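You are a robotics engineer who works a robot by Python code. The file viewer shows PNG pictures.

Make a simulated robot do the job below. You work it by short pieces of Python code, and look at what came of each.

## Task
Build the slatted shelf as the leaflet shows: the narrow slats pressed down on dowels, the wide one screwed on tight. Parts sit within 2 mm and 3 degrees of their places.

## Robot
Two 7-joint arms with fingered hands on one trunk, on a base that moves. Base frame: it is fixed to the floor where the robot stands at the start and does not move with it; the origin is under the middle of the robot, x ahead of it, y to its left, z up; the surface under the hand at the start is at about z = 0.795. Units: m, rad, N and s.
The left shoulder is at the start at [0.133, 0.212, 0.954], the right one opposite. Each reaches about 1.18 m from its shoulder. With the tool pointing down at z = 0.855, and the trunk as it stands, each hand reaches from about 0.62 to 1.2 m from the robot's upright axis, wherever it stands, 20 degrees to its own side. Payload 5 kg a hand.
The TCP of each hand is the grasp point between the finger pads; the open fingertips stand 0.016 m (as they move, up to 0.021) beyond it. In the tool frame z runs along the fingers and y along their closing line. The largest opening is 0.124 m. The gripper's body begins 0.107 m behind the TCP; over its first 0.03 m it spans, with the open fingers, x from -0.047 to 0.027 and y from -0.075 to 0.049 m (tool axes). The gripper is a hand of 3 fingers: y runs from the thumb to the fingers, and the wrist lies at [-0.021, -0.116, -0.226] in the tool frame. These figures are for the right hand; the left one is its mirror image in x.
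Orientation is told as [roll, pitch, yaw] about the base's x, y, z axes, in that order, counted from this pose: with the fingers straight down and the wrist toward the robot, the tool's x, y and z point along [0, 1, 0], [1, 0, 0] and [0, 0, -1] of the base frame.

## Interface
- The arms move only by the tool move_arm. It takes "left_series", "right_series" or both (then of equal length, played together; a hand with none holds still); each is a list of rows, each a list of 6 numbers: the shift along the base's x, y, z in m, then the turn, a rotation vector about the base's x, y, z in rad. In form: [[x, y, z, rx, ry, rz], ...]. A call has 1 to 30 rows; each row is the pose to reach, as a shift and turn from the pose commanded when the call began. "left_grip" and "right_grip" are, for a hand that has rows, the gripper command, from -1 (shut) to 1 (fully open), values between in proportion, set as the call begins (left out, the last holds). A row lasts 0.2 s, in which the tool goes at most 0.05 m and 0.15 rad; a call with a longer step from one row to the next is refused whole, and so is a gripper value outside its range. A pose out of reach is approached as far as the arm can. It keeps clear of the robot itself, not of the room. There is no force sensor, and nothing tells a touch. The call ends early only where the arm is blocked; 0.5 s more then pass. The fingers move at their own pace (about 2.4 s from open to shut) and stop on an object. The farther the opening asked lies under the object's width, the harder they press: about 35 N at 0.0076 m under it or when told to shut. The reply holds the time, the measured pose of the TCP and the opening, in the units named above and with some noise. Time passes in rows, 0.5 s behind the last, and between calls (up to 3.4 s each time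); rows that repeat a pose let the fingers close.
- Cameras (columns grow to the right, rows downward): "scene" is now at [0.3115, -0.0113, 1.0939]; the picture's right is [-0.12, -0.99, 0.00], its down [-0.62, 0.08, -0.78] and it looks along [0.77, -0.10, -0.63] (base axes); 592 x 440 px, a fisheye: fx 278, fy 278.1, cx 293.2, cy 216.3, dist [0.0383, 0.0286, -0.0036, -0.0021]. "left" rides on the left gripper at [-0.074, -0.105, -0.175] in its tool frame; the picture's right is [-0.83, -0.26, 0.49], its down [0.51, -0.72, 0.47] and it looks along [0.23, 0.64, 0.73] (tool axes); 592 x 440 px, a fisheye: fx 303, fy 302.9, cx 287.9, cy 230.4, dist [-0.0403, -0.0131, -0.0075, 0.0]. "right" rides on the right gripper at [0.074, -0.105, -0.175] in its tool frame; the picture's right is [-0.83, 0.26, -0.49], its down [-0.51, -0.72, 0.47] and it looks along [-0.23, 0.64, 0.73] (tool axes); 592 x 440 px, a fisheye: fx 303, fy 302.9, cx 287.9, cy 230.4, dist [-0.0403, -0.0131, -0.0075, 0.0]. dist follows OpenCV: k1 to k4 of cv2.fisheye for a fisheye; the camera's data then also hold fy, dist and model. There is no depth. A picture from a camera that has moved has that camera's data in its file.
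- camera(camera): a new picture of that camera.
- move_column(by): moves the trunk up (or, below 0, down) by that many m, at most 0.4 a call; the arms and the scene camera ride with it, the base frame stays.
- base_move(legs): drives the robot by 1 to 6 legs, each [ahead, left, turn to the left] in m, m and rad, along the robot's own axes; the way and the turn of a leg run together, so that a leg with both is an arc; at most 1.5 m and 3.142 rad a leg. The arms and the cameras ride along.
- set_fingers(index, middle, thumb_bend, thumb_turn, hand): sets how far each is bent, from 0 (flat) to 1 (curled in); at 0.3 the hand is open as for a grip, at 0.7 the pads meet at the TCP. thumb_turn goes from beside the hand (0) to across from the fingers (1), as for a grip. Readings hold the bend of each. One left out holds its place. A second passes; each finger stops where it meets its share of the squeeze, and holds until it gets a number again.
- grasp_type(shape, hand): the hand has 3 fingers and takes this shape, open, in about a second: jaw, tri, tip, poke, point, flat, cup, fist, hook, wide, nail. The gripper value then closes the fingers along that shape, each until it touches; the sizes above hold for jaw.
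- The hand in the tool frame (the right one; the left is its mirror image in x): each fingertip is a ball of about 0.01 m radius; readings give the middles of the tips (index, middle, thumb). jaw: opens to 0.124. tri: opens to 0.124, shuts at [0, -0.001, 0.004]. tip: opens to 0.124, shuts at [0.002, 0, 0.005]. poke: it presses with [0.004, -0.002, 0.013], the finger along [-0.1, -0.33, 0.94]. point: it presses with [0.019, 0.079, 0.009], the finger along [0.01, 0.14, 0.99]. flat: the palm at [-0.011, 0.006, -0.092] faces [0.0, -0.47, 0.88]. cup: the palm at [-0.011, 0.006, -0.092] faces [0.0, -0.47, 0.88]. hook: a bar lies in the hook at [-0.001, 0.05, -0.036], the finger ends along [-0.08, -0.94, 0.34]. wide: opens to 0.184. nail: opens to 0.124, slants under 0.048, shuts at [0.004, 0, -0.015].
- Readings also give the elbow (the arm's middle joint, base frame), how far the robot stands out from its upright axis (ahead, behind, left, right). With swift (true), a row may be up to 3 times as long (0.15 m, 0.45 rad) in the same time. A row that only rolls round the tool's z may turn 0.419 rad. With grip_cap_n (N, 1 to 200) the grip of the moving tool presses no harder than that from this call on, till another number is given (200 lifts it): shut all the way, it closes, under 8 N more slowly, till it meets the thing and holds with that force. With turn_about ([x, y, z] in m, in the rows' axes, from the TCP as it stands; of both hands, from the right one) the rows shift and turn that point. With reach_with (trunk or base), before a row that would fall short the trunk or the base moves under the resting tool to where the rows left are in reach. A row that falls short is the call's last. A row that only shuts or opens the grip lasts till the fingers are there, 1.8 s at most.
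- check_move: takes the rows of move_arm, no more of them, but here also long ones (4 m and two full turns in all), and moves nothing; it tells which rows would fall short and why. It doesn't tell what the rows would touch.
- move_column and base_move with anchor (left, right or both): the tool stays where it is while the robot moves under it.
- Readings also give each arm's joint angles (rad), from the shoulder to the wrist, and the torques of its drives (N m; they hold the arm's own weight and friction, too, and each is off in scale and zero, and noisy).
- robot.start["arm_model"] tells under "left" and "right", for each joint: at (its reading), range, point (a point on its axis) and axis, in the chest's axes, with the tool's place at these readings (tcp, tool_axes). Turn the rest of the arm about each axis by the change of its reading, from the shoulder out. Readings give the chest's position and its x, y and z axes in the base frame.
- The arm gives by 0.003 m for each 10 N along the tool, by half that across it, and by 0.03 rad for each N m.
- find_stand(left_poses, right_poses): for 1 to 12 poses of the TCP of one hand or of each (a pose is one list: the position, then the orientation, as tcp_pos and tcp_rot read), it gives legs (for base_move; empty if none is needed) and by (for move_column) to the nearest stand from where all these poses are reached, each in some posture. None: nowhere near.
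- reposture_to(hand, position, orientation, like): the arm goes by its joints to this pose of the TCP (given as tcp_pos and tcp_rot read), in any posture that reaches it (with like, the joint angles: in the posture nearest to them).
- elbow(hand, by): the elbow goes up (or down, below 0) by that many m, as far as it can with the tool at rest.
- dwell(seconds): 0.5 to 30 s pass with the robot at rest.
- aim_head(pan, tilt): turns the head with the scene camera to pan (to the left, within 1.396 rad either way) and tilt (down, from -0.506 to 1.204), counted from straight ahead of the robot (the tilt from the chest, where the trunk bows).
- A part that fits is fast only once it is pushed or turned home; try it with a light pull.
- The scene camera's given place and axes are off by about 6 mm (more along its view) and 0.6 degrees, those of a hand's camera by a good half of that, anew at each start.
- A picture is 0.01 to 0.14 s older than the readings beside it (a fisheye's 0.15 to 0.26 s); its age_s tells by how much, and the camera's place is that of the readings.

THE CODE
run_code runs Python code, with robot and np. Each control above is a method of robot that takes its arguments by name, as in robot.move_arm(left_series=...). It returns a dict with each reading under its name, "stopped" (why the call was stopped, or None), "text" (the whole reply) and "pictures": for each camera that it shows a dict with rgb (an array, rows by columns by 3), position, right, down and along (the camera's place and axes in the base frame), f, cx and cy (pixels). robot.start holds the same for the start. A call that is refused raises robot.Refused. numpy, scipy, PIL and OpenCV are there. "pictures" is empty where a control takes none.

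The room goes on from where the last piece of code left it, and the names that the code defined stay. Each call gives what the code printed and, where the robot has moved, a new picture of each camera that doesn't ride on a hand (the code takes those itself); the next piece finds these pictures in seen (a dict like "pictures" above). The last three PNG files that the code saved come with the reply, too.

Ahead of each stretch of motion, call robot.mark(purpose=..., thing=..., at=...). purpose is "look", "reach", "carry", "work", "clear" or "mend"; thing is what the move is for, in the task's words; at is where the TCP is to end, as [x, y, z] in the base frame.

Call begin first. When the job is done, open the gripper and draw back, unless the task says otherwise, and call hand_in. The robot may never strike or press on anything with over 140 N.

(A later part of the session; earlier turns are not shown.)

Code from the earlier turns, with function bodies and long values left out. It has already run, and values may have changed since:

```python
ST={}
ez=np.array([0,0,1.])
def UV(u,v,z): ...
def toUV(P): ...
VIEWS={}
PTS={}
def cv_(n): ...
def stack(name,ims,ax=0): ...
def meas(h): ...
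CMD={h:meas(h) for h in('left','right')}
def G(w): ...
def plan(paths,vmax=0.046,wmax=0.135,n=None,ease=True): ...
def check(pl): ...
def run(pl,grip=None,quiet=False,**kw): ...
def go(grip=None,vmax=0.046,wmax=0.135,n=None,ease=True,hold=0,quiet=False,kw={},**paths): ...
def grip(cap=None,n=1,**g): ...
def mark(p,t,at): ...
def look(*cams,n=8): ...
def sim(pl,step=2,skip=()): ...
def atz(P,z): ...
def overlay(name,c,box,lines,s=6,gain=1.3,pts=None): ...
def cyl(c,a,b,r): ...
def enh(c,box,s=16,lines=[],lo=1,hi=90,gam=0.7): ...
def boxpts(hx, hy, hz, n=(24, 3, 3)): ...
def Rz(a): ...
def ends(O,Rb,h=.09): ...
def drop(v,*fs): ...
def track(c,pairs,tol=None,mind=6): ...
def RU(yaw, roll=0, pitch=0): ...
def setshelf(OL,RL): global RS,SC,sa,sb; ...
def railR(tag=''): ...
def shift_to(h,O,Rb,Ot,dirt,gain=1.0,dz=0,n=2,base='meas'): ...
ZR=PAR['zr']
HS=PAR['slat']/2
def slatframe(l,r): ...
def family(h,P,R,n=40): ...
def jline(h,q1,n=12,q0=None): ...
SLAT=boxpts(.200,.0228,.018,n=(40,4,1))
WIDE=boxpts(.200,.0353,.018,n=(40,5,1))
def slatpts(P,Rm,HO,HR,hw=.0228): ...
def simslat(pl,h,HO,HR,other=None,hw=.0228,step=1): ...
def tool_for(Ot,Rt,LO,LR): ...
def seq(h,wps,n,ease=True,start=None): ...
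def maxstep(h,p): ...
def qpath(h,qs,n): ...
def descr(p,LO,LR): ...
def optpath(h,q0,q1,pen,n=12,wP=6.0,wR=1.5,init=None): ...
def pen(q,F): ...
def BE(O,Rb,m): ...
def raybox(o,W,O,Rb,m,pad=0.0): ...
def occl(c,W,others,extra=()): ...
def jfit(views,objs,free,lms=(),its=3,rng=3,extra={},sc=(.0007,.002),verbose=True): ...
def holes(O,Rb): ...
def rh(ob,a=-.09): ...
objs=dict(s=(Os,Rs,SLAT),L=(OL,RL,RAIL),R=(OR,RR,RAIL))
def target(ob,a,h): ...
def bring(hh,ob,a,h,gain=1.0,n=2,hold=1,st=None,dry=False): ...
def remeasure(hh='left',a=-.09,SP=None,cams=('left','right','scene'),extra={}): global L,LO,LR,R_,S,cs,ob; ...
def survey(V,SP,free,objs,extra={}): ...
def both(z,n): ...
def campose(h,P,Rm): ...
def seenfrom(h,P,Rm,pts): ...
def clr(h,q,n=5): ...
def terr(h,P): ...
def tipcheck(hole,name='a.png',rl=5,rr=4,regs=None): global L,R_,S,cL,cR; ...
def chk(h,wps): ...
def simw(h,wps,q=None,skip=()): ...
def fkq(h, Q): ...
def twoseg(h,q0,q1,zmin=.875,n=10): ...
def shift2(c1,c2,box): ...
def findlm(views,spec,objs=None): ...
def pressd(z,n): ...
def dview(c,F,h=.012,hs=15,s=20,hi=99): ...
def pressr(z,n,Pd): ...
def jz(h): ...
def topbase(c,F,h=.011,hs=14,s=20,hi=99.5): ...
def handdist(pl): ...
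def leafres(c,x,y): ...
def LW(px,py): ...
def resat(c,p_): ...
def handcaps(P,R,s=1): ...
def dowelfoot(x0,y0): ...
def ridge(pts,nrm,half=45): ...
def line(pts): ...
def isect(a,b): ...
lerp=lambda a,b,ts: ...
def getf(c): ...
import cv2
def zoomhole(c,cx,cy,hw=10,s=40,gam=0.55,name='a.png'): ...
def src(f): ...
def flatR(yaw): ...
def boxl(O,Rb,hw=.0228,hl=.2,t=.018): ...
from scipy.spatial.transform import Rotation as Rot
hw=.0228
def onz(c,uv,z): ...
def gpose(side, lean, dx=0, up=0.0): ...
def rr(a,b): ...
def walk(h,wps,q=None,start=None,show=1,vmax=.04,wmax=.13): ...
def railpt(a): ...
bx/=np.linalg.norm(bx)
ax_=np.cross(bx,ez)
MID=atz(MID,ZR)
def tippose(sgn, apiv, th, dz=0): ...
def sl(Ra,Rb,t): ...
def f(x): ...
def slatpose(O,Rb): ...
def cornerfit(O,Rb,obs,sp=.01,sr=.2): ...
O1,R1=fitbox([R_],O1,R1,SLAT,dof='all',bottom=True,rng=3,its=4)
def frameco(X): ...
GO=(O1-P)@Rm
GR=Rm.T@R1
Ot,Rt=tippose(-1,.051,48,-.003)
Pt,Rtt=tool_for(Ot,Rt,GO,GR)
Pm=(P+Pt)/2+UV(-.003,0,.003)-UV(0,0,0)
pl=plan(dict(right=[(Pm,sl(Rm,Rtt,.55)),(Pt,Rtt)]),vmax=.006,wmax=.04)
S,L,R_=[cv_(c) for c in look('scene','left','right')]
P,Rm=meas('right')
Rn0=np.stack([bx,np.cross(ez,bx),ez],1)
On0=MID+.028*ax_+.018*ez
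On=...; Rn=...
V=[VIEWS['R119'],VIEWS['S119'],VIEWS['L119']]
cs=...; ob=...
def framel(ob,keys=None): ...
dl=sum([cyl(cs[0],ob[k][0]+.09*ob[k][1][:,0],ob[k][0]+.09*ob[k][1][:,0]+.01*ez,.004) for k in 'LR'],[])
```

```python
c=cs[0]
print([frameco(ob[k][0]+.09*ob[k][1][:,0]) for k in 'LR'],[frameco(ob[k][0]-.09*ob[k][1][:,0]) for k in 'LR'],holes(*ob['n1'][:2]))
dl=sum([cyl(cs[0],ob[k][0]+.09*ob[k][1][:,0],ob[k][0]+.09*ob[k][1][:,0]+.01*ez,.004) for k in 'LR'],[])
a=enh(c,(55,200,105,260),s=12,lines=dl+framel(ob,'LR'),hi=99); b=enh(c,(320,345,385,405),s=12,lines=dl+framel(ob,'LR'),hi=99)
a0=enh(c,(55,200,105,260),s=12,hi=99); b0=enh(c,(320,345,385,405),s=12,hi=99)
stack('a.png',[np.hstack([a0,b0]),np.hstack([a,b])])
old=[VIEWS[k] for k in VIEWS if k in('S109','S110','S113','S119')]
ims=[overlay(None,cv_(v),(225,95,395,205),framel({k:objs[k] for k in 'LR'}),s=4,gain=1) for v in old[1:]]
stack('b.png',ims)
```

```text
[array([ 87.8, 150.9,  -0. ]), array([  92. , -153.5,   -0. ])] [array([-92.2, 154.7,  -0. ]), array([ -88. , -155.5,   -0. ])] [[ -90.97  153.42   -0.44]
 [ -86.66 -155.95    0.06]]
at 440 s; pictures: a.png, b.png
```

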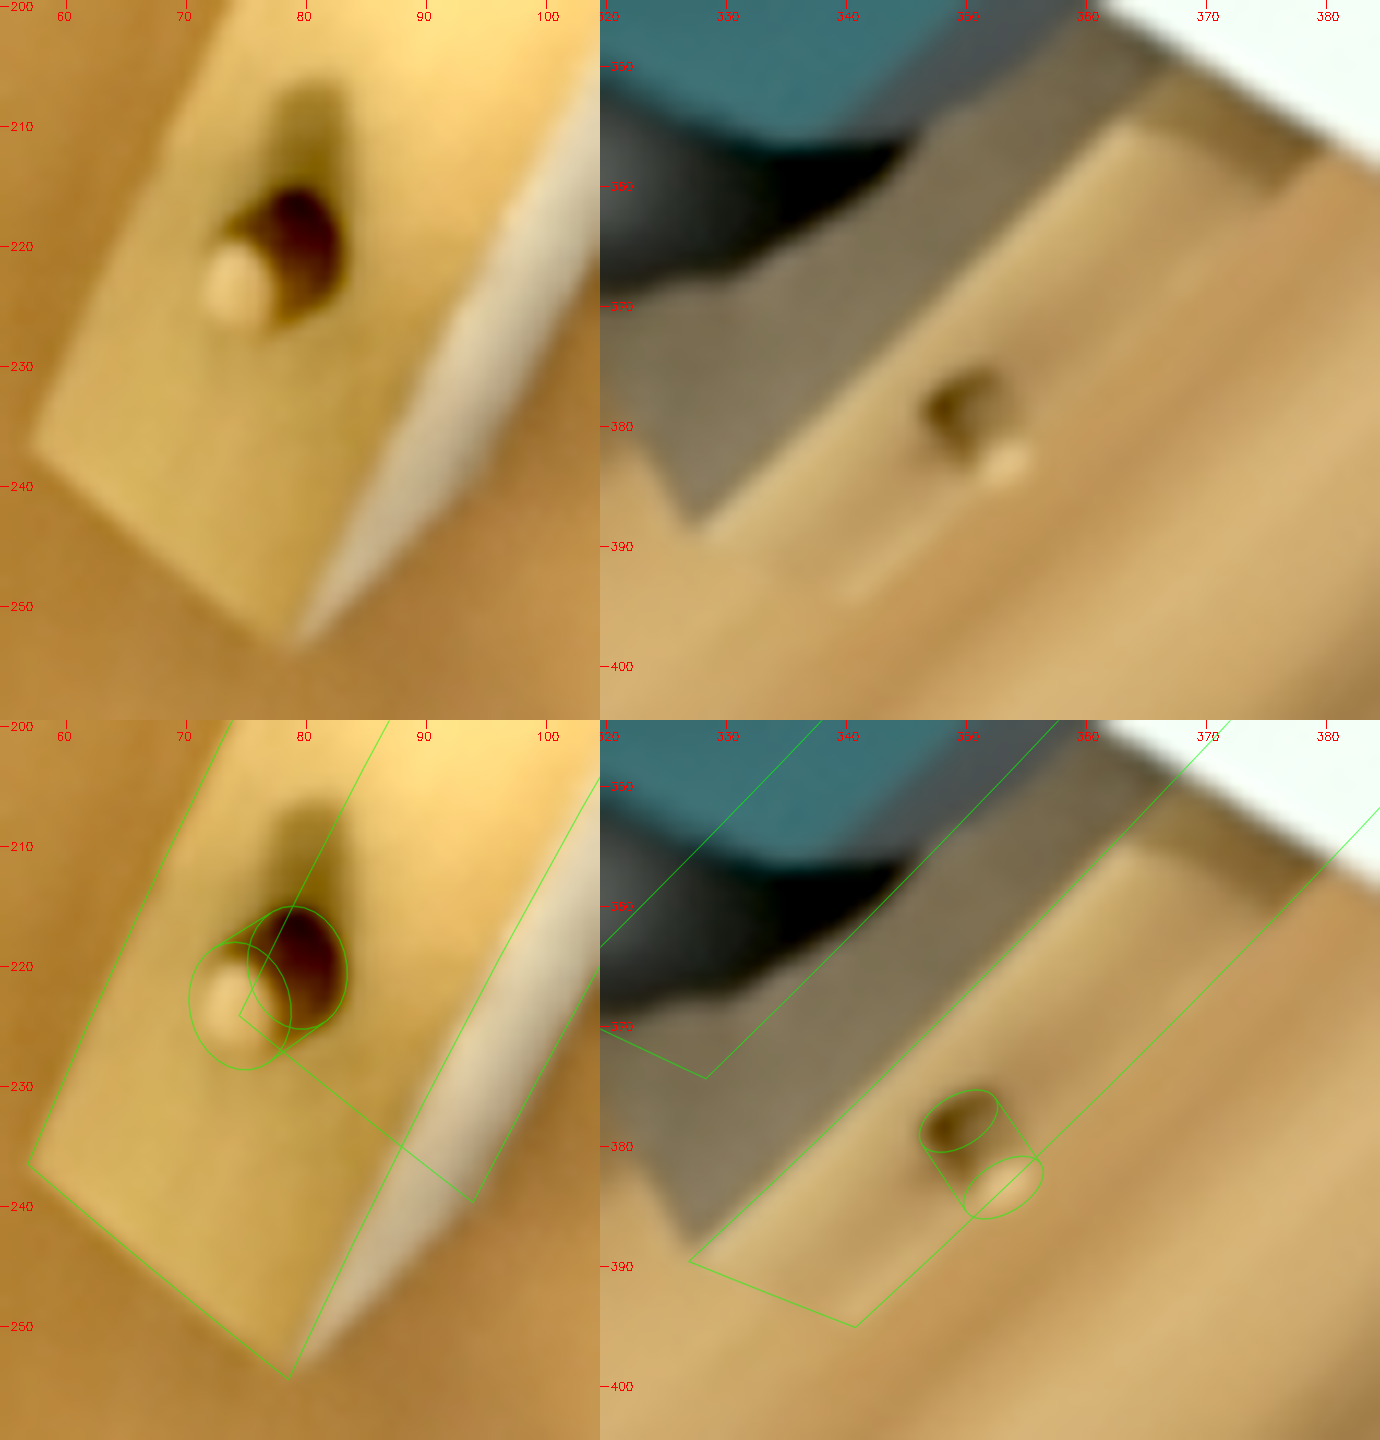

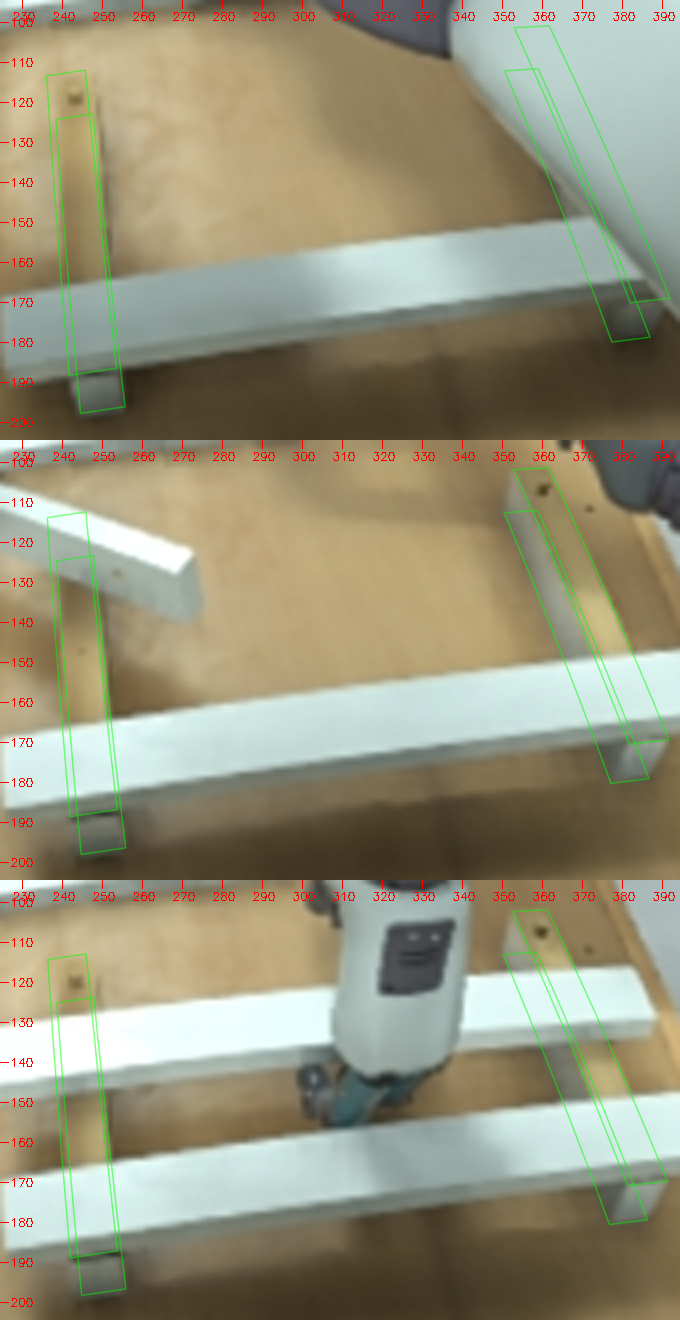

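```python
ims=[]
for n,box in(('R114',(105,95,175,150)),('R115',(125,55,205,110))):
    V=[VIEWS[n]]
    cs1,ob1=jfit(V,{k:ob[k] for k in('L','n1')},dict(L=[.001,.001,0,0,0,.003],n1=[.001,.001,.002,0,.01,.003]),[],rng=5,its=4,sc=(.003,.006))
    print({k:frameco(v[0]) for k,v in ob1.items()},holes(*ob1['n1'][:2]))
    ims.append(np.hstack([enh(cs1[0],box,s=9,hi=95),enh(cs1[0],box,s=9,lines=framel(ob1),hi=95)]))
w=max(i.shape[1] for i in ims); stack('a.png',[np.pad(i,((0,0),(0,w-i.shape[1]),(0,0))) for i in ims])
a=enh(cs[1],(225,165,275,205),s=14,hi=95);b=enh(cs[1],(360,145,410,185),s=14,hi=95)
a1=enh(cs[1],(225,165,275,205),s=14,hi=95,lines=framel(ob));b1=enh(cs[1],(360,145,410,185),s=14,hi=95,lines=framel(ob))
stack('b.png',[np.hstack([a,b]),np.hstack([a1,b1])])
```

```text
[('R114', 'L', 14, 0.11), ('R114', 'n1', 47, 0.1)]
lm []
cams [[4.6, 2.3, -3.0, 1.9, 1.4, 11.4]]
L sd [1.   0.78 0.   0.   0.   2.66]
n1 sd [0.8  0.96 1.73 0.   5.88 2.87]
{'L': array([ -2.2, 152.5,  -0. ]), 'n1': array([-90.8,  -0. ,  16.3])} [[ -91.61  153.59   -1.51]
 [ -86.98 -155.78   -1.95]]
[('R115', 'L', 25, 0.09), ('R115', 'n1', 40, 0.19)]
lm []
cams [[2.3, 3.2, -1.1, 9.2, -1.2, 4.2]]
L sd [0.86 0.77 0.   0.   0.   2.6 ]
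n1 sd [0.78 0.88 1.4  0.   5.44 2.89]
{'L': array([ -1.4, 152.8,  -0. ]), 'n1': array([-91.6,  -0.2,  17.9])} [[ -92.37  153.42    0.15]
 [ -87.63 -155.94   -0.44]]
at 440 s; pictures: a.png, b.png
```

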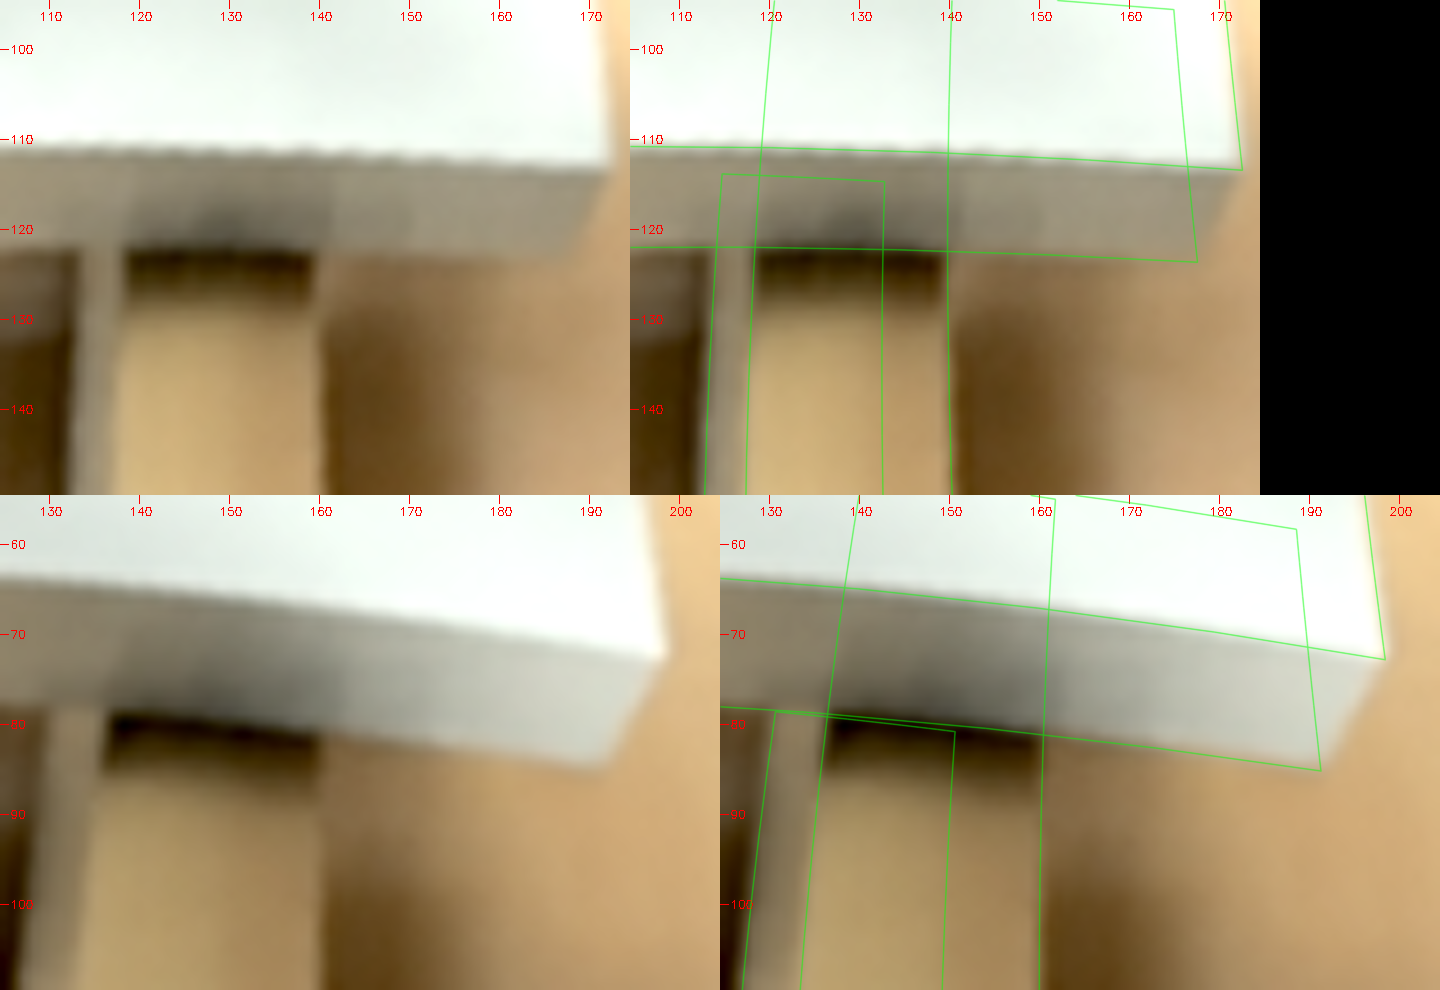

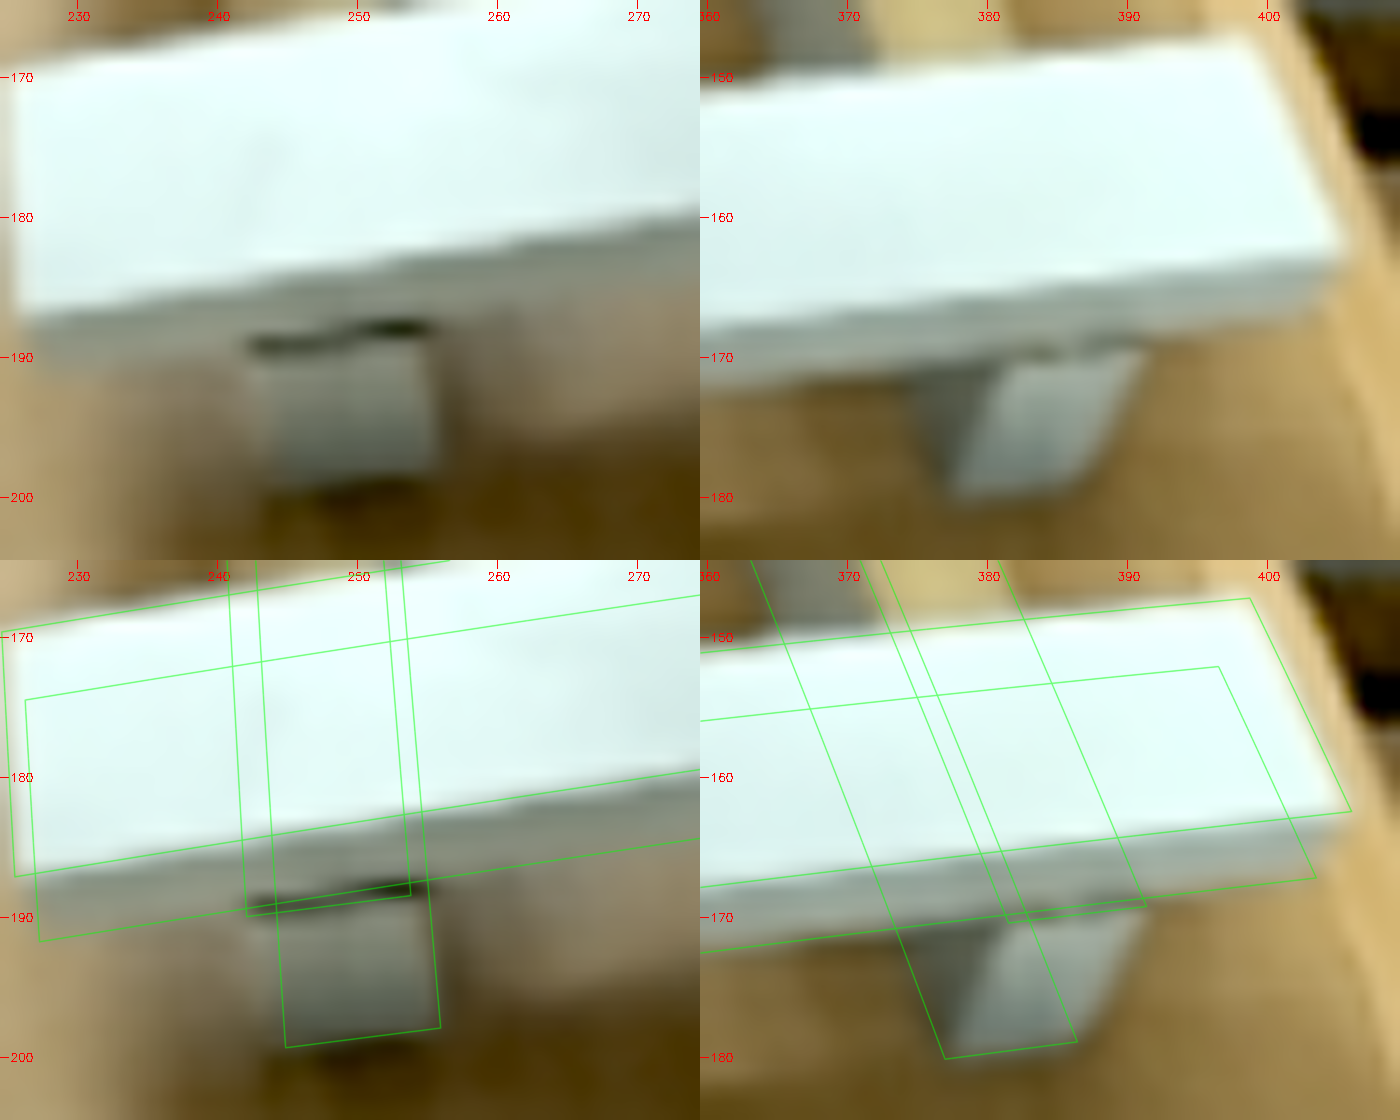

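```python
names=[n for n in VIEWS if n[0]=='S' and int(n[1:])>=62]
print([(n,round(VIEWS[n]['st'].get('time',0),0)) for n in names])
ims=[]
for n in names:
    c=cv_(n); im=overlay(None,c,(222,100,272,205),framel({'L':objs['L']}),s=3,gain=1).copy()
    cv2.putText(im,n,(5,300),cv2.FONT_HERSHEY_SIMPLEX,.7,(255,0,0),2); ims.append(im)
while len(ims)%10: ims.append(ims[0]*0)
stack('a.png',[np.hstack(ims[i:i+10]) for i in range(0,len(ims),10)])
```

```text
[('S62', 0), ('S63', 0), ('S64', 0), ('S65', 0), ('S68', 0), ('S69', 0), ('S70', 0), ('S71', 0), ('S72', 0), ('S73', 0), ('S78', 0), ('S79', 0), ('S80', 0), ('S81', 0), ('S82', 0), ('S85', 0), ('S86', 0), ('S87', 0), ('S88', 0), ('S89', 0), ('S90', 0), ('S91', 0), ('S92', 0), ('S97', 0), ('S98', 0), ('S103', 0), ('S104', 0), ('S109', 0), ('S110', 0), ('S113', 0), ('S114', 0), ('S117', 0), ('S118', 0), ('S119', 0)]
at 440 s; pictures: a.png
```

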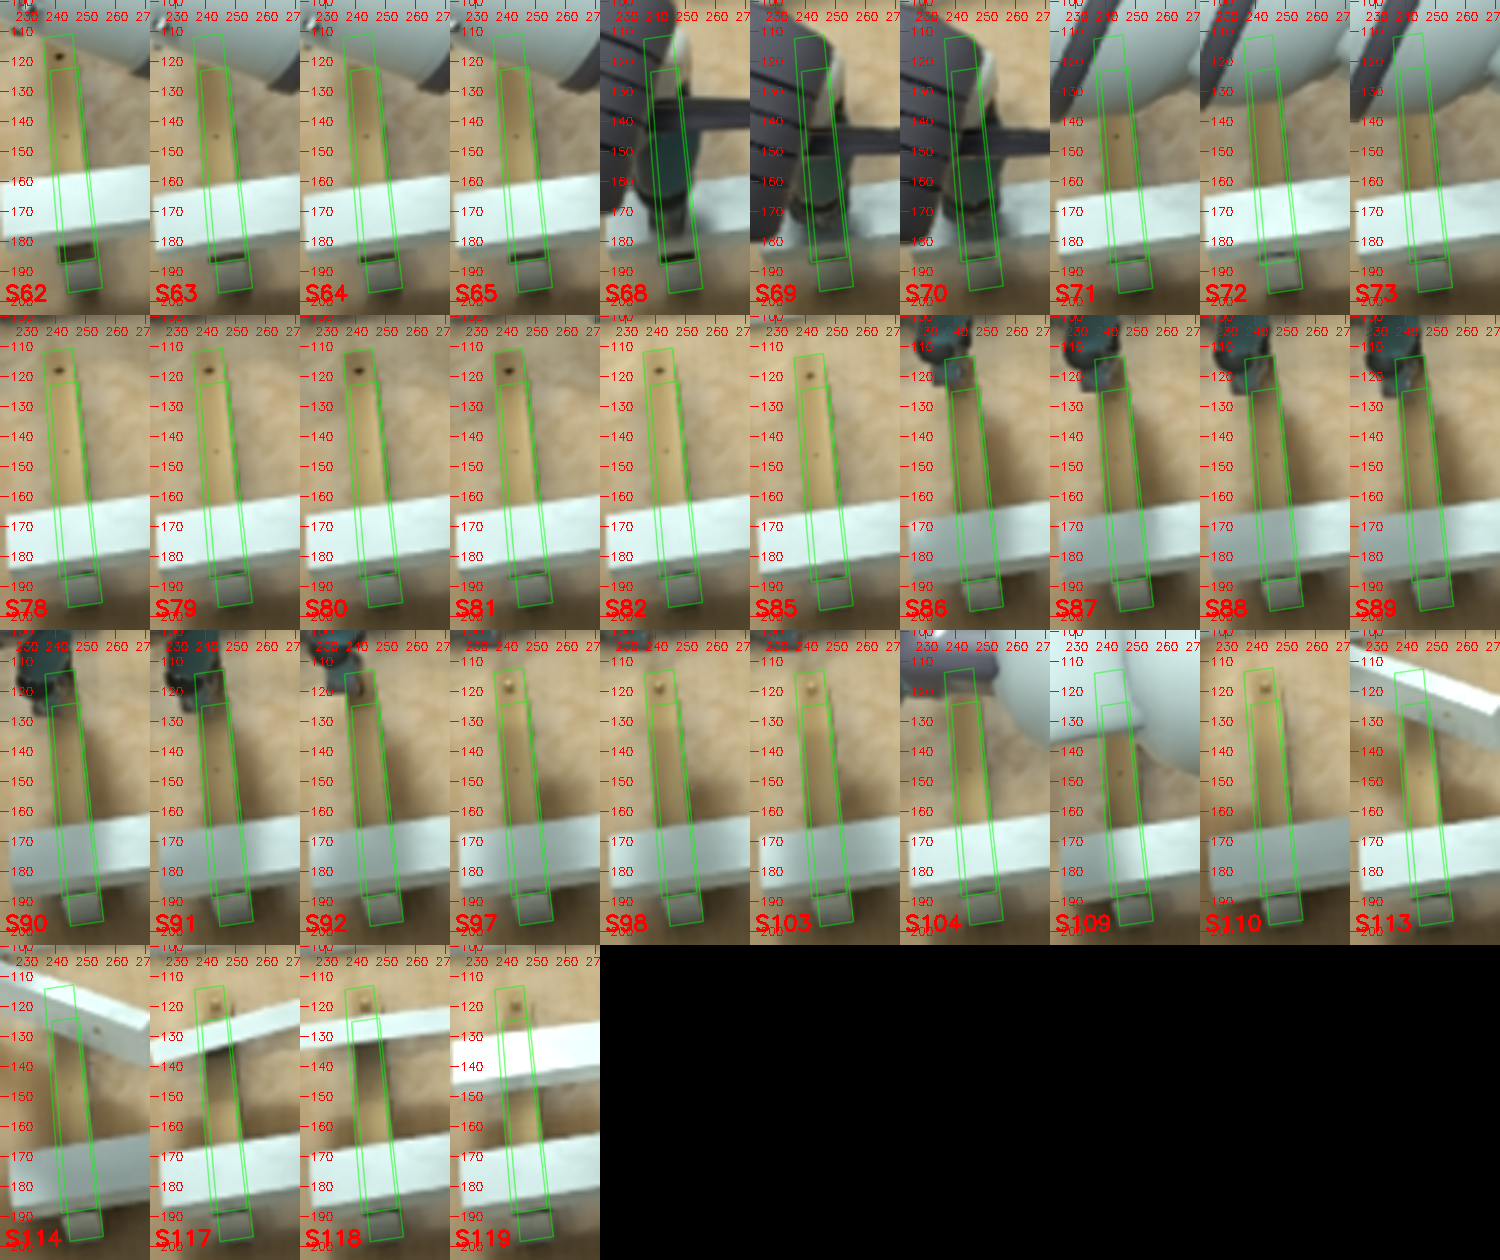

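```python
base={k:objs[k] for k in('L','R','n1')}
def yawof(Rb): return np.degrees(np.arctan2(Rb[:,0]@bx,Rb[:,0]@ax_))
for i in [71,73,78,81,82,85,88,92,97,98,103,104,105,106,107,108,109,110,113,114]:
    V=[VIEWS[k+str(i)] for k in 'SLR' if k+str(i) in VIEWS]
    if not V: continue
    try:
        c1,o1=jfit(V,base if i<104 else {k:ob[k] for k in base},dict(L=[.003,.003,0,0,0,.02],R=[.003,.003,0,0,0,.02],n1=[.003,.003,.0005,0,0,.02]),[],rng=4,its=3,sc=(.0015,.003),verbose=False)
        st=V[0]['st']
        print(i,[v['name'][0] for v in V],'yaw L %.2f R %.2f n1 %.2f'%(yawof(o1['L'][1]),yawof(o1['R'][1]),yawof(o1['n1'][1])-90),'far',[frameco(o1[k][0]+.09*o1[k][1][:,0])[:2].tolist() for k in 'LR'],'Ltcp',np.round(toUV(np.array(st['left_tcp_pos'])),3),'Rtcp',np.round(toUV(np.array(st['right_tcp_pos'])),3))
    except Exception as e: print(i,e)
```

```text
71 ['S', 'L', 'R'] yaw L -0.58 R -0.64 n1 -0.47 far [[90.2, 153.5], [88.3, -156.7]] Ltcp [ 0.755 -0.1    0.851] Rtcp [ 1.031 -0.401  0.87 ]
73 ['S', 'L', 'R'] yaw L -0.05 R -0.10 n1 0.08 far [[89.9, 154.8], [90.9, -155.5]] Ltcp [ 0.755 -0.1    0.849] Rtcp [ 1.031 -0.401  0.869]
78 ['S', 'L', 'R'] yaw L -0.50 R -0.19 n1 0.11 far [[89.4, 154.2], [90.3, -155.4]] Ltcp [ 0.944 -0.245  0.855] Rtcp [ 1.031 -0.402  0.869]
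81 ['S', 'L', 'R'] yaw L -0.12 R -0.18 n1 0.07 far [[89.6, 155.5], [90.6, -155.1]] Ltcp [ 0.944 -0.245  0.839] Rtcp [ 1.031 -0.401  0.869]
82 ['S', 'R'] yaw L -0.25 R -0.35 n1 0.15 far [[89.7, 154.6], [90.7, -155.9]] Ltcp [ 0.959 -0.101  1.06 ] Rtcp [ 1.031 -0.401  0.87 ]
85 ['S', 'L'] yaw L -0.20 R -0.21 n1 0.10 far [[89.5, 154.5], [90.4, -155.8]] Ltcp [0.927 0.657 0.867] Rtcp [ 1.031 -0.401  0.87 ]
88 ['S', 'L', 'R'] yaw L 0.03 R 0.26 n1 -0.14 far [[90.8, 154.9], [90.2, -154.1]] Ltcp [0.932 0.066 0.84 ] Rtcp [ 1.06  -0.129  0.884]
92 ['S', 'L', 'R'] yaw L 0.37 R 0.01 n1 0.06 far [[89.1, 155.7], [89.7, -154.8]] Ltcp [0.932 0.067 0.864] Rtcp [ 1.06  -0.13   0.885]
97 ['S', 'L', 'R'] yaw L 0.37 R -0.14 n1 -0.04 far [[90.1, 155.7], [90.6, -155.8]] Ltcp [0.931 0.066 0.901] Rtcp [ 1.06  -0.13   0.886]
98 ['S', 'L', 'R'] yaw L 0.32 R 0.27 n1 -0.08 far [[89.9, 155.3], [90.5, -154.4]] Ltcp [0.93  0.068 0.9  ] Rtcp [ 0.944 -0.248  0.852]
103 ['S', 'L', 'R'] yaw L -0.32 R 0.16 n1 -0.06 far [[90.4, 153.8], [90.5, -153.9]] Ltcp [0.931 0.066 0.9  ] Rtcp [ 0.945 -0.247  0.901]
104 ['S', 'L', 'R'] yaw L -0.69 R 0.33 n1 -0.04 far [[89.7, 152.9], [91.1, -154.3]] Ltcp [ 0.759 -0.256  0.855] Rtcp [ 0.859 -0.249  0.83 ]
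105 ['L', 'R'] yaw L -1.07 R 0.22 n1 0.16 far [[89.5, 151.1], [90.9, -153.9]] Ltcp [ 0.759 -0.256  0.855] Rtcp [ 0.861 -0.248  0.829]
106 ['L', 'R'] yaw L -1.28 R 0.24 n1 0.18 far [[90.2, 150.8], [91.9, -153.7]] Ltcp [ 0.759 -0.255  0.857] Rtcp [ 0.861 -0.247  0.829]
107 ['L', 'R'] yaw L -1.35 R 0.18 n1 0.42 far [[89.2, 150.3], [91.7, -154.1]] Ltcp [ 0.76  -0.255  0.857] Rtcp [ 0.861 -0.247  0.83 ]
108 ['R'] yaw L -1.17 R 0.13 n1 0.81 far [[87.7, 151.3], [92.5, -154.2]] Ltcp [0.801 0.331 1.19 ] Rtcp [0.868 0.092 0.892]
109 ['S', 'L', 'R'] yaw L -1.45 R 0.33 n1 0.80 far [[89.2, 150.5], [91.3, -153.9]] Ltcp [0.801 0.331 1.19 ] Rtcp [0.868 0.092 0.892]
110 ['S', 'L', 'R'] yaw L -1.33 R 0.16 n1 0.74 far [[86.9, 150.9], [91.5, -154.5]] Ltcp [0.802 0.331 1.19 ] Rtcp [1.196 0.159 0.85 ]
113 ['S', 'L', 'R'] yaw L -1.24 R 0.23 n1 0.71 far [[89.6, 150.7], [90.7, -153.9]] Ltcp [0.822 0.05  1.104] Rtcp [ 0.82  -0.059  1.052]
114 ['S', 'L', 'R'] yaw L -1.16 R 0.39 n1 0.89 far [[89.5, 150.7], [91.4, -154.3]] Ltcp [0.8   0.329 1.191] Rtcp [0.969 0.143 0.909]
at 440 s; pictures: none, as the robot has not moved
```

```python
for k in('L','R','n1','s'): objs[k]=ob[k]
def FP(a,b,z): return MID+1e-3*(a*ax_+b*bx+z*ez)
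On,Rn=ob['s'][:2]
Rgn=np.stack([-Rn[:,0],np.cross(-ez,-Rn[:,0]),-ez],1); print(toUV(Rgn[:,1]))
Pgn=atz(On-0.002*Rn[:,0],.8465)
P,Rm=CMD['right']; tip=np.array([-.004,.053,.005])
print(frameco(P+Rm@tip),frameco(Pgn+Rgn@tip))
def bytip(t,a,b,z):
    Rr=sl(Rm,Rgn,t); return FP(a,b,z)-Rr@tip,Rr
W=[bytip(.22,-15,6,-14),bytip(.68,-25,6,-4),(Pgn,Rgn)]
pl=plan(dict(right=W),vmax=.02,wmax=.11); print(len(pl['right'])); check(pl); sim(pl)
for Pp,Rr in pl['right']: print([frameco(Pp+Rr@np.array(t))[[0,2]].tolist() for t in([.009,.053,.005],[-.016,.053,.005],[.015,.072,-.04],[-.025,.072,-.04],[0,-.053,.004])])
```

```text
[-0.9997 -0.0225  0.    ]
[ -2.8   6.1 -14.5] [-34.5   6.2   6.6]
9
every row is in reach
right fingertips at the last pose, as now bent (base frame): [[0.711, -0.4, 0.842], [0.721, -0.377, 0.842], [0.815, -0.429, 0.843]]
right ['244 hand/le', '239 hand/le', '236 hand/le', '234 hand/le', '234 hand/le'] 
  q [ 2.0152  0.6659 -1.7515  1.5742 -1.0859  1.701   0.9924] elbow [ 0.7301 -0.4234  1.1724]
[[-6.3, -16.4], [-8.9, -13.2], [-49.7, 2.7], [-53.8, 7.9], [70.4, 56.9]]
[[-13.0, -15.8], [-15.1, -12.9], [-54.5, 7.6], [-57.8, 12.4], [70.4, 49.7]]
[[-17.1, -13.8], [-18.6, -11.2], [-55.9, 14.2], [-58.4, 18.4], [72.9, 42.3]]
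[[-20.4, -10.9], [-21.5, -8.7], [-56.1, 21.3], [-57.9, 24.8], [75.1, 35.1]]
[[-23.2, -7.3], [-23.9, -5.6], [-55.4, 28.7], [-56.4, 31.4], [76.7, 28.0]]
[[-25.7, -3.2], [-26.0, -2.0], [-53.9, 36.3], [-54.4, 38.2], [77.4, 21.1]]
[[-29.7, 1.4], [-29.7, 2.0], [-53.6, 43.8], [-53.6, 44.8], [75.5, 14.4]]
[[-33.0, 4.8], [-32.8, 5.0], [-53.8, 49.0], [-53.4, 49.3], [72.9, 9.8]]
[[-34.7, 6.6], [-34.4, 6.6], [-53.7, 51.6], [-53.3, 51.6], [71.4, 7.6]]
at 440 s; pictures: scene
```

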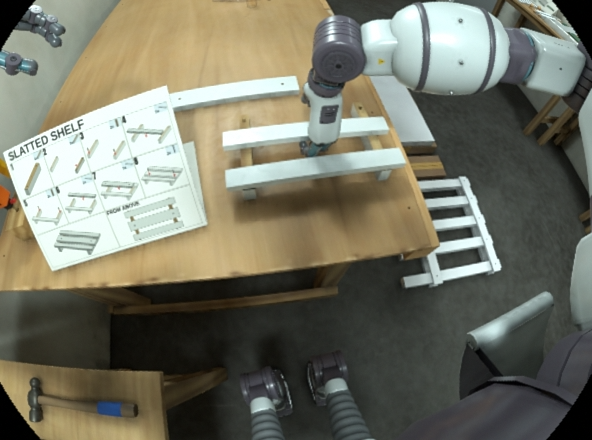

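```python
mark('mend','second narrow slat',Pgn)
run(pl)
grip(cap=4,right=-1); print(ST['right_fingertips'])
grip(cap=200,right=-1); print(ST['right_fingertips'])
PRI=dict(s=[.004,.004,0.001,0.02,0.01,.03],L=[.002,.002,0,0,0,.01],R=[.002,.002,0,0,0,.01],n1=[.002,.002,.0003,0,0,.01])
def status(ob,key='s'):
    O,Rb=ob[key][:2]
    hl=frameco(np.array([O+HS*Rb[:,0]-.018*Rb[:,2],O-HS*Rb[:,0]-.018*Rb[:,2]])); a=.09 if key=='s' else 0
    dw=frameco(np.array([ob[k][0]+a*ob[k][1][:,0] for k in 'LR']))
    print('holes',hl.tolist(),'rail',dw.tolist(),'diff',np.round(hl-dw,1).tolist())
    print('yaw',{k:round(yawof(v[1])-(0 if k in 'LR' else 90),2) for k,v in ob.items()},'roll %.2f'%np.degrees(Rb[:,2]@ax_))
def survey3(pri=PRI,cams=('right','scene','left'),rng=4,verbose=False):
    V=look(*cams); V=V if isinstance(V,list) else [V]
    cs,ob=jfit(V,{k:objs[k] for k in pri},pri,[],rng=rng,its=4,sc=(.0015,.003),verbose=verbose)
    return cs,ob
cs,ob=survey3(verbose=True); status(ob)
P,Rm=meas('right'); print(np.round((P+np.array(ST['right_fingertips'])@Rm.T-ob['s'][0])@ob['s'][1]*1e3,1))
def dowl(c,ob): return sum([cyl(c,ob[k][0]+.09*ob[k][1][:,0],ob[k][0]+.09*ob[k][1][:,0]+.01*ez,.004) for k in 'LR'],[])
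overlay('a.png',cs[0],(0,0,480,440),framel(ob)+dowl(cs[0],ob),s=3);
```

```text
right t 442.2 uv [ 0.8638 -0.094   0.8467] rpy [ -0.23   0.   159.22] err mm [0.8 0.2 0.2] mrad [ 4.   0.1 -1.1] w 0.0838 
   q [ 2.046  0.667 -1.78   1.58  -1.065  1.686  0.986] elbow uv [ 0.7304 -0.424   1.1762] tq [31.84 -0.04 12.74  2.11  0.94  0.99  0.24]
right t 445.1 uv [ 0.8635 -0.094   0.8465] rpy [ -0.29   0.23 159.34] err mm [0.5 0.2 0. ] mrad [ 5.1 -3.9  0.9] w 0.0444 
   q [ 2.046  0.667 -1.78   1.581 -1.066  1.684  0.988] elbow uv [ 0.7304 -0.424   1.1762] tq [32.64 -0.46 13.31  0.65  1.3   1.16  0.18]
[[0.009, 0.0326, 0.0045], [-0.0161, 0.0336, 0.0055], [-0.0001, -0.0294, 0.0021]]
right t 445.8 uv [ 0.8636 -0.0939  0.8462] rpy [ -0.17   0.23 159.34] err mm [ 0.6  0.2 -0.3] mrad [ 3.1 -3.9  0.9] w 0.0398 
   q [ 2.046  0.667 -1.78   1.581 -1.066  1.684  0.988] elbow uv [ 0.7304 -0.424   1.1762] tq [32.63 -1.35 13.27  0.1   1.22  1.33  0.21]
[[0.0079, 0.031, 0.0051], [-0.0147, 0.0311, 0.005], [-0.0008, -0.0276, 0.0031]]
['R120', 'S120', 'L120']
[('R120', 's', 61, 0.06), ('R120', 'L', 14, 0.09), ('R120', 'R', 24, 0.07), ('R120', 'n1', 45, 0.37), ('S120', 's', 75, 0.12), ('S120', 'L', 17, 0.15), ('S120', 'R', 34, 0.13), ('S120', 'n1', 86, 0.1), ('L120', 's', 47, 0.21), ('L120', 'L', 25, 0.2), ('L120', 'R', 5, 0.06), ('L120', 'n1', 49, 0.08)]
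lm []
cams [[1.4, 1.7, -0.8, 1.9, 2.8, 0.8], [-0.1, -0.7, 0.3, 1.5, -0.7, 0.0], [1.3, -0.6, 1.2, 0.9, -0.4, 1.2]]
s sd [0.82 0.8  0.31 4.85 1.45 1.9 ]
L sd [1.18 0.8  0.   0.   0.   3.91]
R sd [1.02 0.81 0.   0.   0.   2.61]
n1 sd [0.81 0.79 0.26 0.   0.   1.96]
holes [[21.2, 158.5, -0.0], [16.2, -150.9, -0.3]] rail [[86.3, 150.7, -0.0], [90.4, -152.8, -0.0]] diff [[-65.1, 7.8, 0.0], [-74.2, 1.9, -0.3]]
yaw {'s': np.float64(-0.93), 'L': np.float64(-1.29), 'R': np.float64(0.89), 'n1': np.float64(0.84)} roll -0.79
[[-10.   30.5 -11.4]
 [ 12.6  30.7 -11.2]
 [ -1.  -28.1  -9.9]]
at 446 s; pictures: scene, a.png
```

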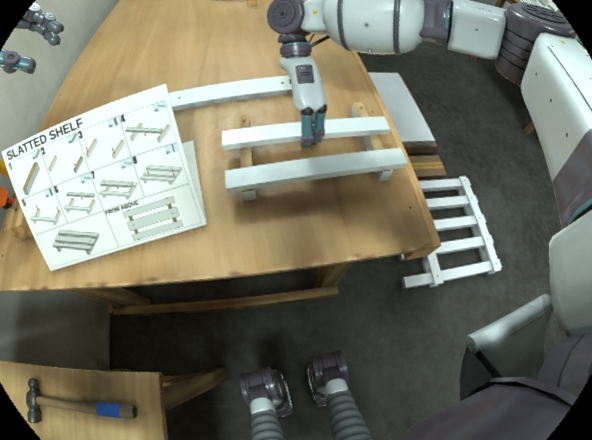

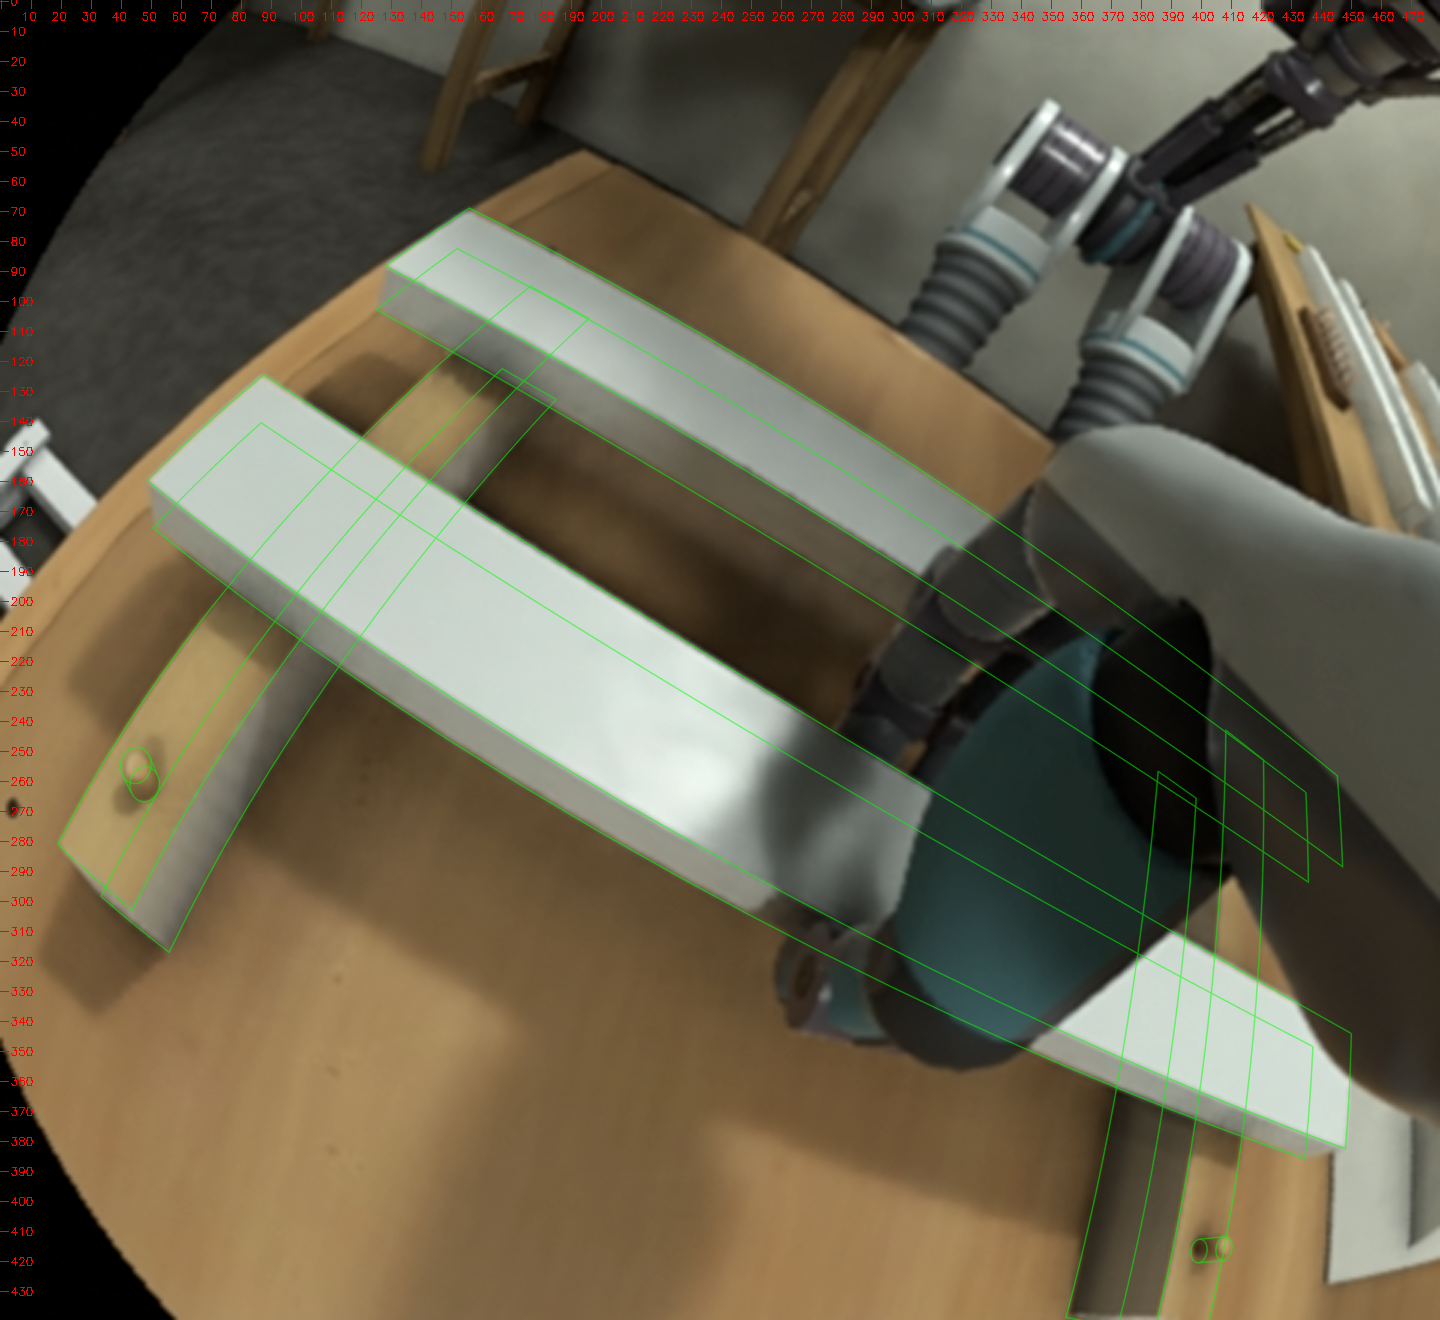

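```python
for k in ob: objs[k]=ob[k]
GO=(ob['s'][0]-P)@Rm; GR=Rm.T@ob['s'][1]
def dow(ob,k,a=.09): return ob[k][0]+a*ob[k][1][:,0]
def slat_at(HLp,dirpt,zl,zr):
    # left hole mouth over HLp at height zl; the slat points toward dirpt; right hole mouth at height zr
    d=(HLp-dirpt)*[1,1,0]; d/=np.linalg.norm(d); s=(zl-zr)/(2*HS); x=d*np.sqrt(1-s*s)+s*ez
    y=np.cross(ez,x); y/=np.linalg.norm(y); z=np.cross(x,y)
    return atz(HLp,ZR+zl)-HS*x+.018*z,np.stack([x,y,z],1)
DLp=FP(87,150.7,0); DRp=FP(91,-153,0)
Pt,Rt=tool_for(*slat_at(DLp,DRp,.0135,.0185),GO,GR)
mark('carry','second narrow slat',atz(Pt,.8465))
W=[(P+[0,0,.014]+.012*ax_,sl(Rm,Rt,.2)),((P+Pt)/2+[0,0,.013],sl(Rm,Rt,.7)),(Pt,Rt)]
go(right=W,vmax=.016,hold=1)
def resurvey(pri=None,verbose=False,cams=('right','scene','left')):
    global cs,ob,P,Rm,GO,GR
    P,Rm=meas('right'); objs['s']=(P+Rm@GO,Rm@GR,objs['s'][2])
    cs,ob=survey3(pri or dict(PRI,s=[.003,.003,.003,.03,.03,.03]),cams=cams,verbose=verbose,rng=4); status(ob)
    g,r=(ob['s'][0]-P)@Rm,Rm.T@ob['s'][1]
    print('in hand',np.round((g-GO)*1e3,1),np.round(Rot.from_matrix(r@GR.T).as_rotvec()*1e3,1)); GO,GR=g,r
    for k in ob: objs[k]=ob[k]
resurvey(verbose=True)
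overlay('a.png',cs[0],(0,0,480,440),framel(ob)+dowl(cs[0],ob),s=3);
```

```text
right t 447.6 uv [ 0.9343 -0.1004  0.861 ] rpy [  0.74  -0.74 161.17] err mm [-0.  -1.3 -1.4] mrad [1.  3.1 2.8] w 0.0384 
   q [ 2.059  0.567 -1.782  1.33  -1.068  1.803  0.834] elbow uv [ 0.7513 -0.3785  1.1831] tq [36.65 -0.91 12.69 -0.33  1.06  1.7   0.18]
['R121', 'S121', 'L121']
[('R121', 's', 64, 0.06), ('R121', 'L', 10, 0.06), ('R121', 'R', 31, 0.09), ('R121', 'n1', 47, 0.27), ('S121', 's', 75, 0.11), ('S121', 'L', 19, 0.12), ('S121', 'R', 37, 0.14), ('S121', 'n1', 86, 0.09), ('L121', 's', 47, 0.12), ('L121', 'L', 28, 0.17), ('L121', 'R', 22, 0.12), ('L121', 'n1', 49, 0.1)]
lm []
cams [[1.2, 0.3, -0.3, 0.5, 2.6, 5.5], [-0.2, -1.1, 0.4, -0.1, -0.5, -1.2], [1.3, -0.4, 0.1, 0.1, -2.0, -0.2]]
s sd [0.82 0.8  0.37 4.78 1.62 1.9 ]
L sd [0.85 0.78 0.   0.   0.   4.76]
R sd [0.84 0.81 0.   0.   0.   2.91]
n1 sd [0.81 0.79 0.25 0.   0.   2.02]
holes [[86.8, 149.0, 11.1], [90.2, -160.3, 16.3]] rail [[85.0, 151.5, -0.0], [90.4, -152.8, -0.0]] diff [[1.8, -2.5, 11.1], [-0.2, -7.5, 16.3]]
yaw {'s': np.float64(0.63), 'L': np.float64(-1.11), 'R': np.float64(0.93), 'n1': np.float64(0.94)} roll -0.15
in hand [0.3 0.5 0.9] [5.4 1.7 5. ]
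at 448 s; pictures: scene, a.png
```

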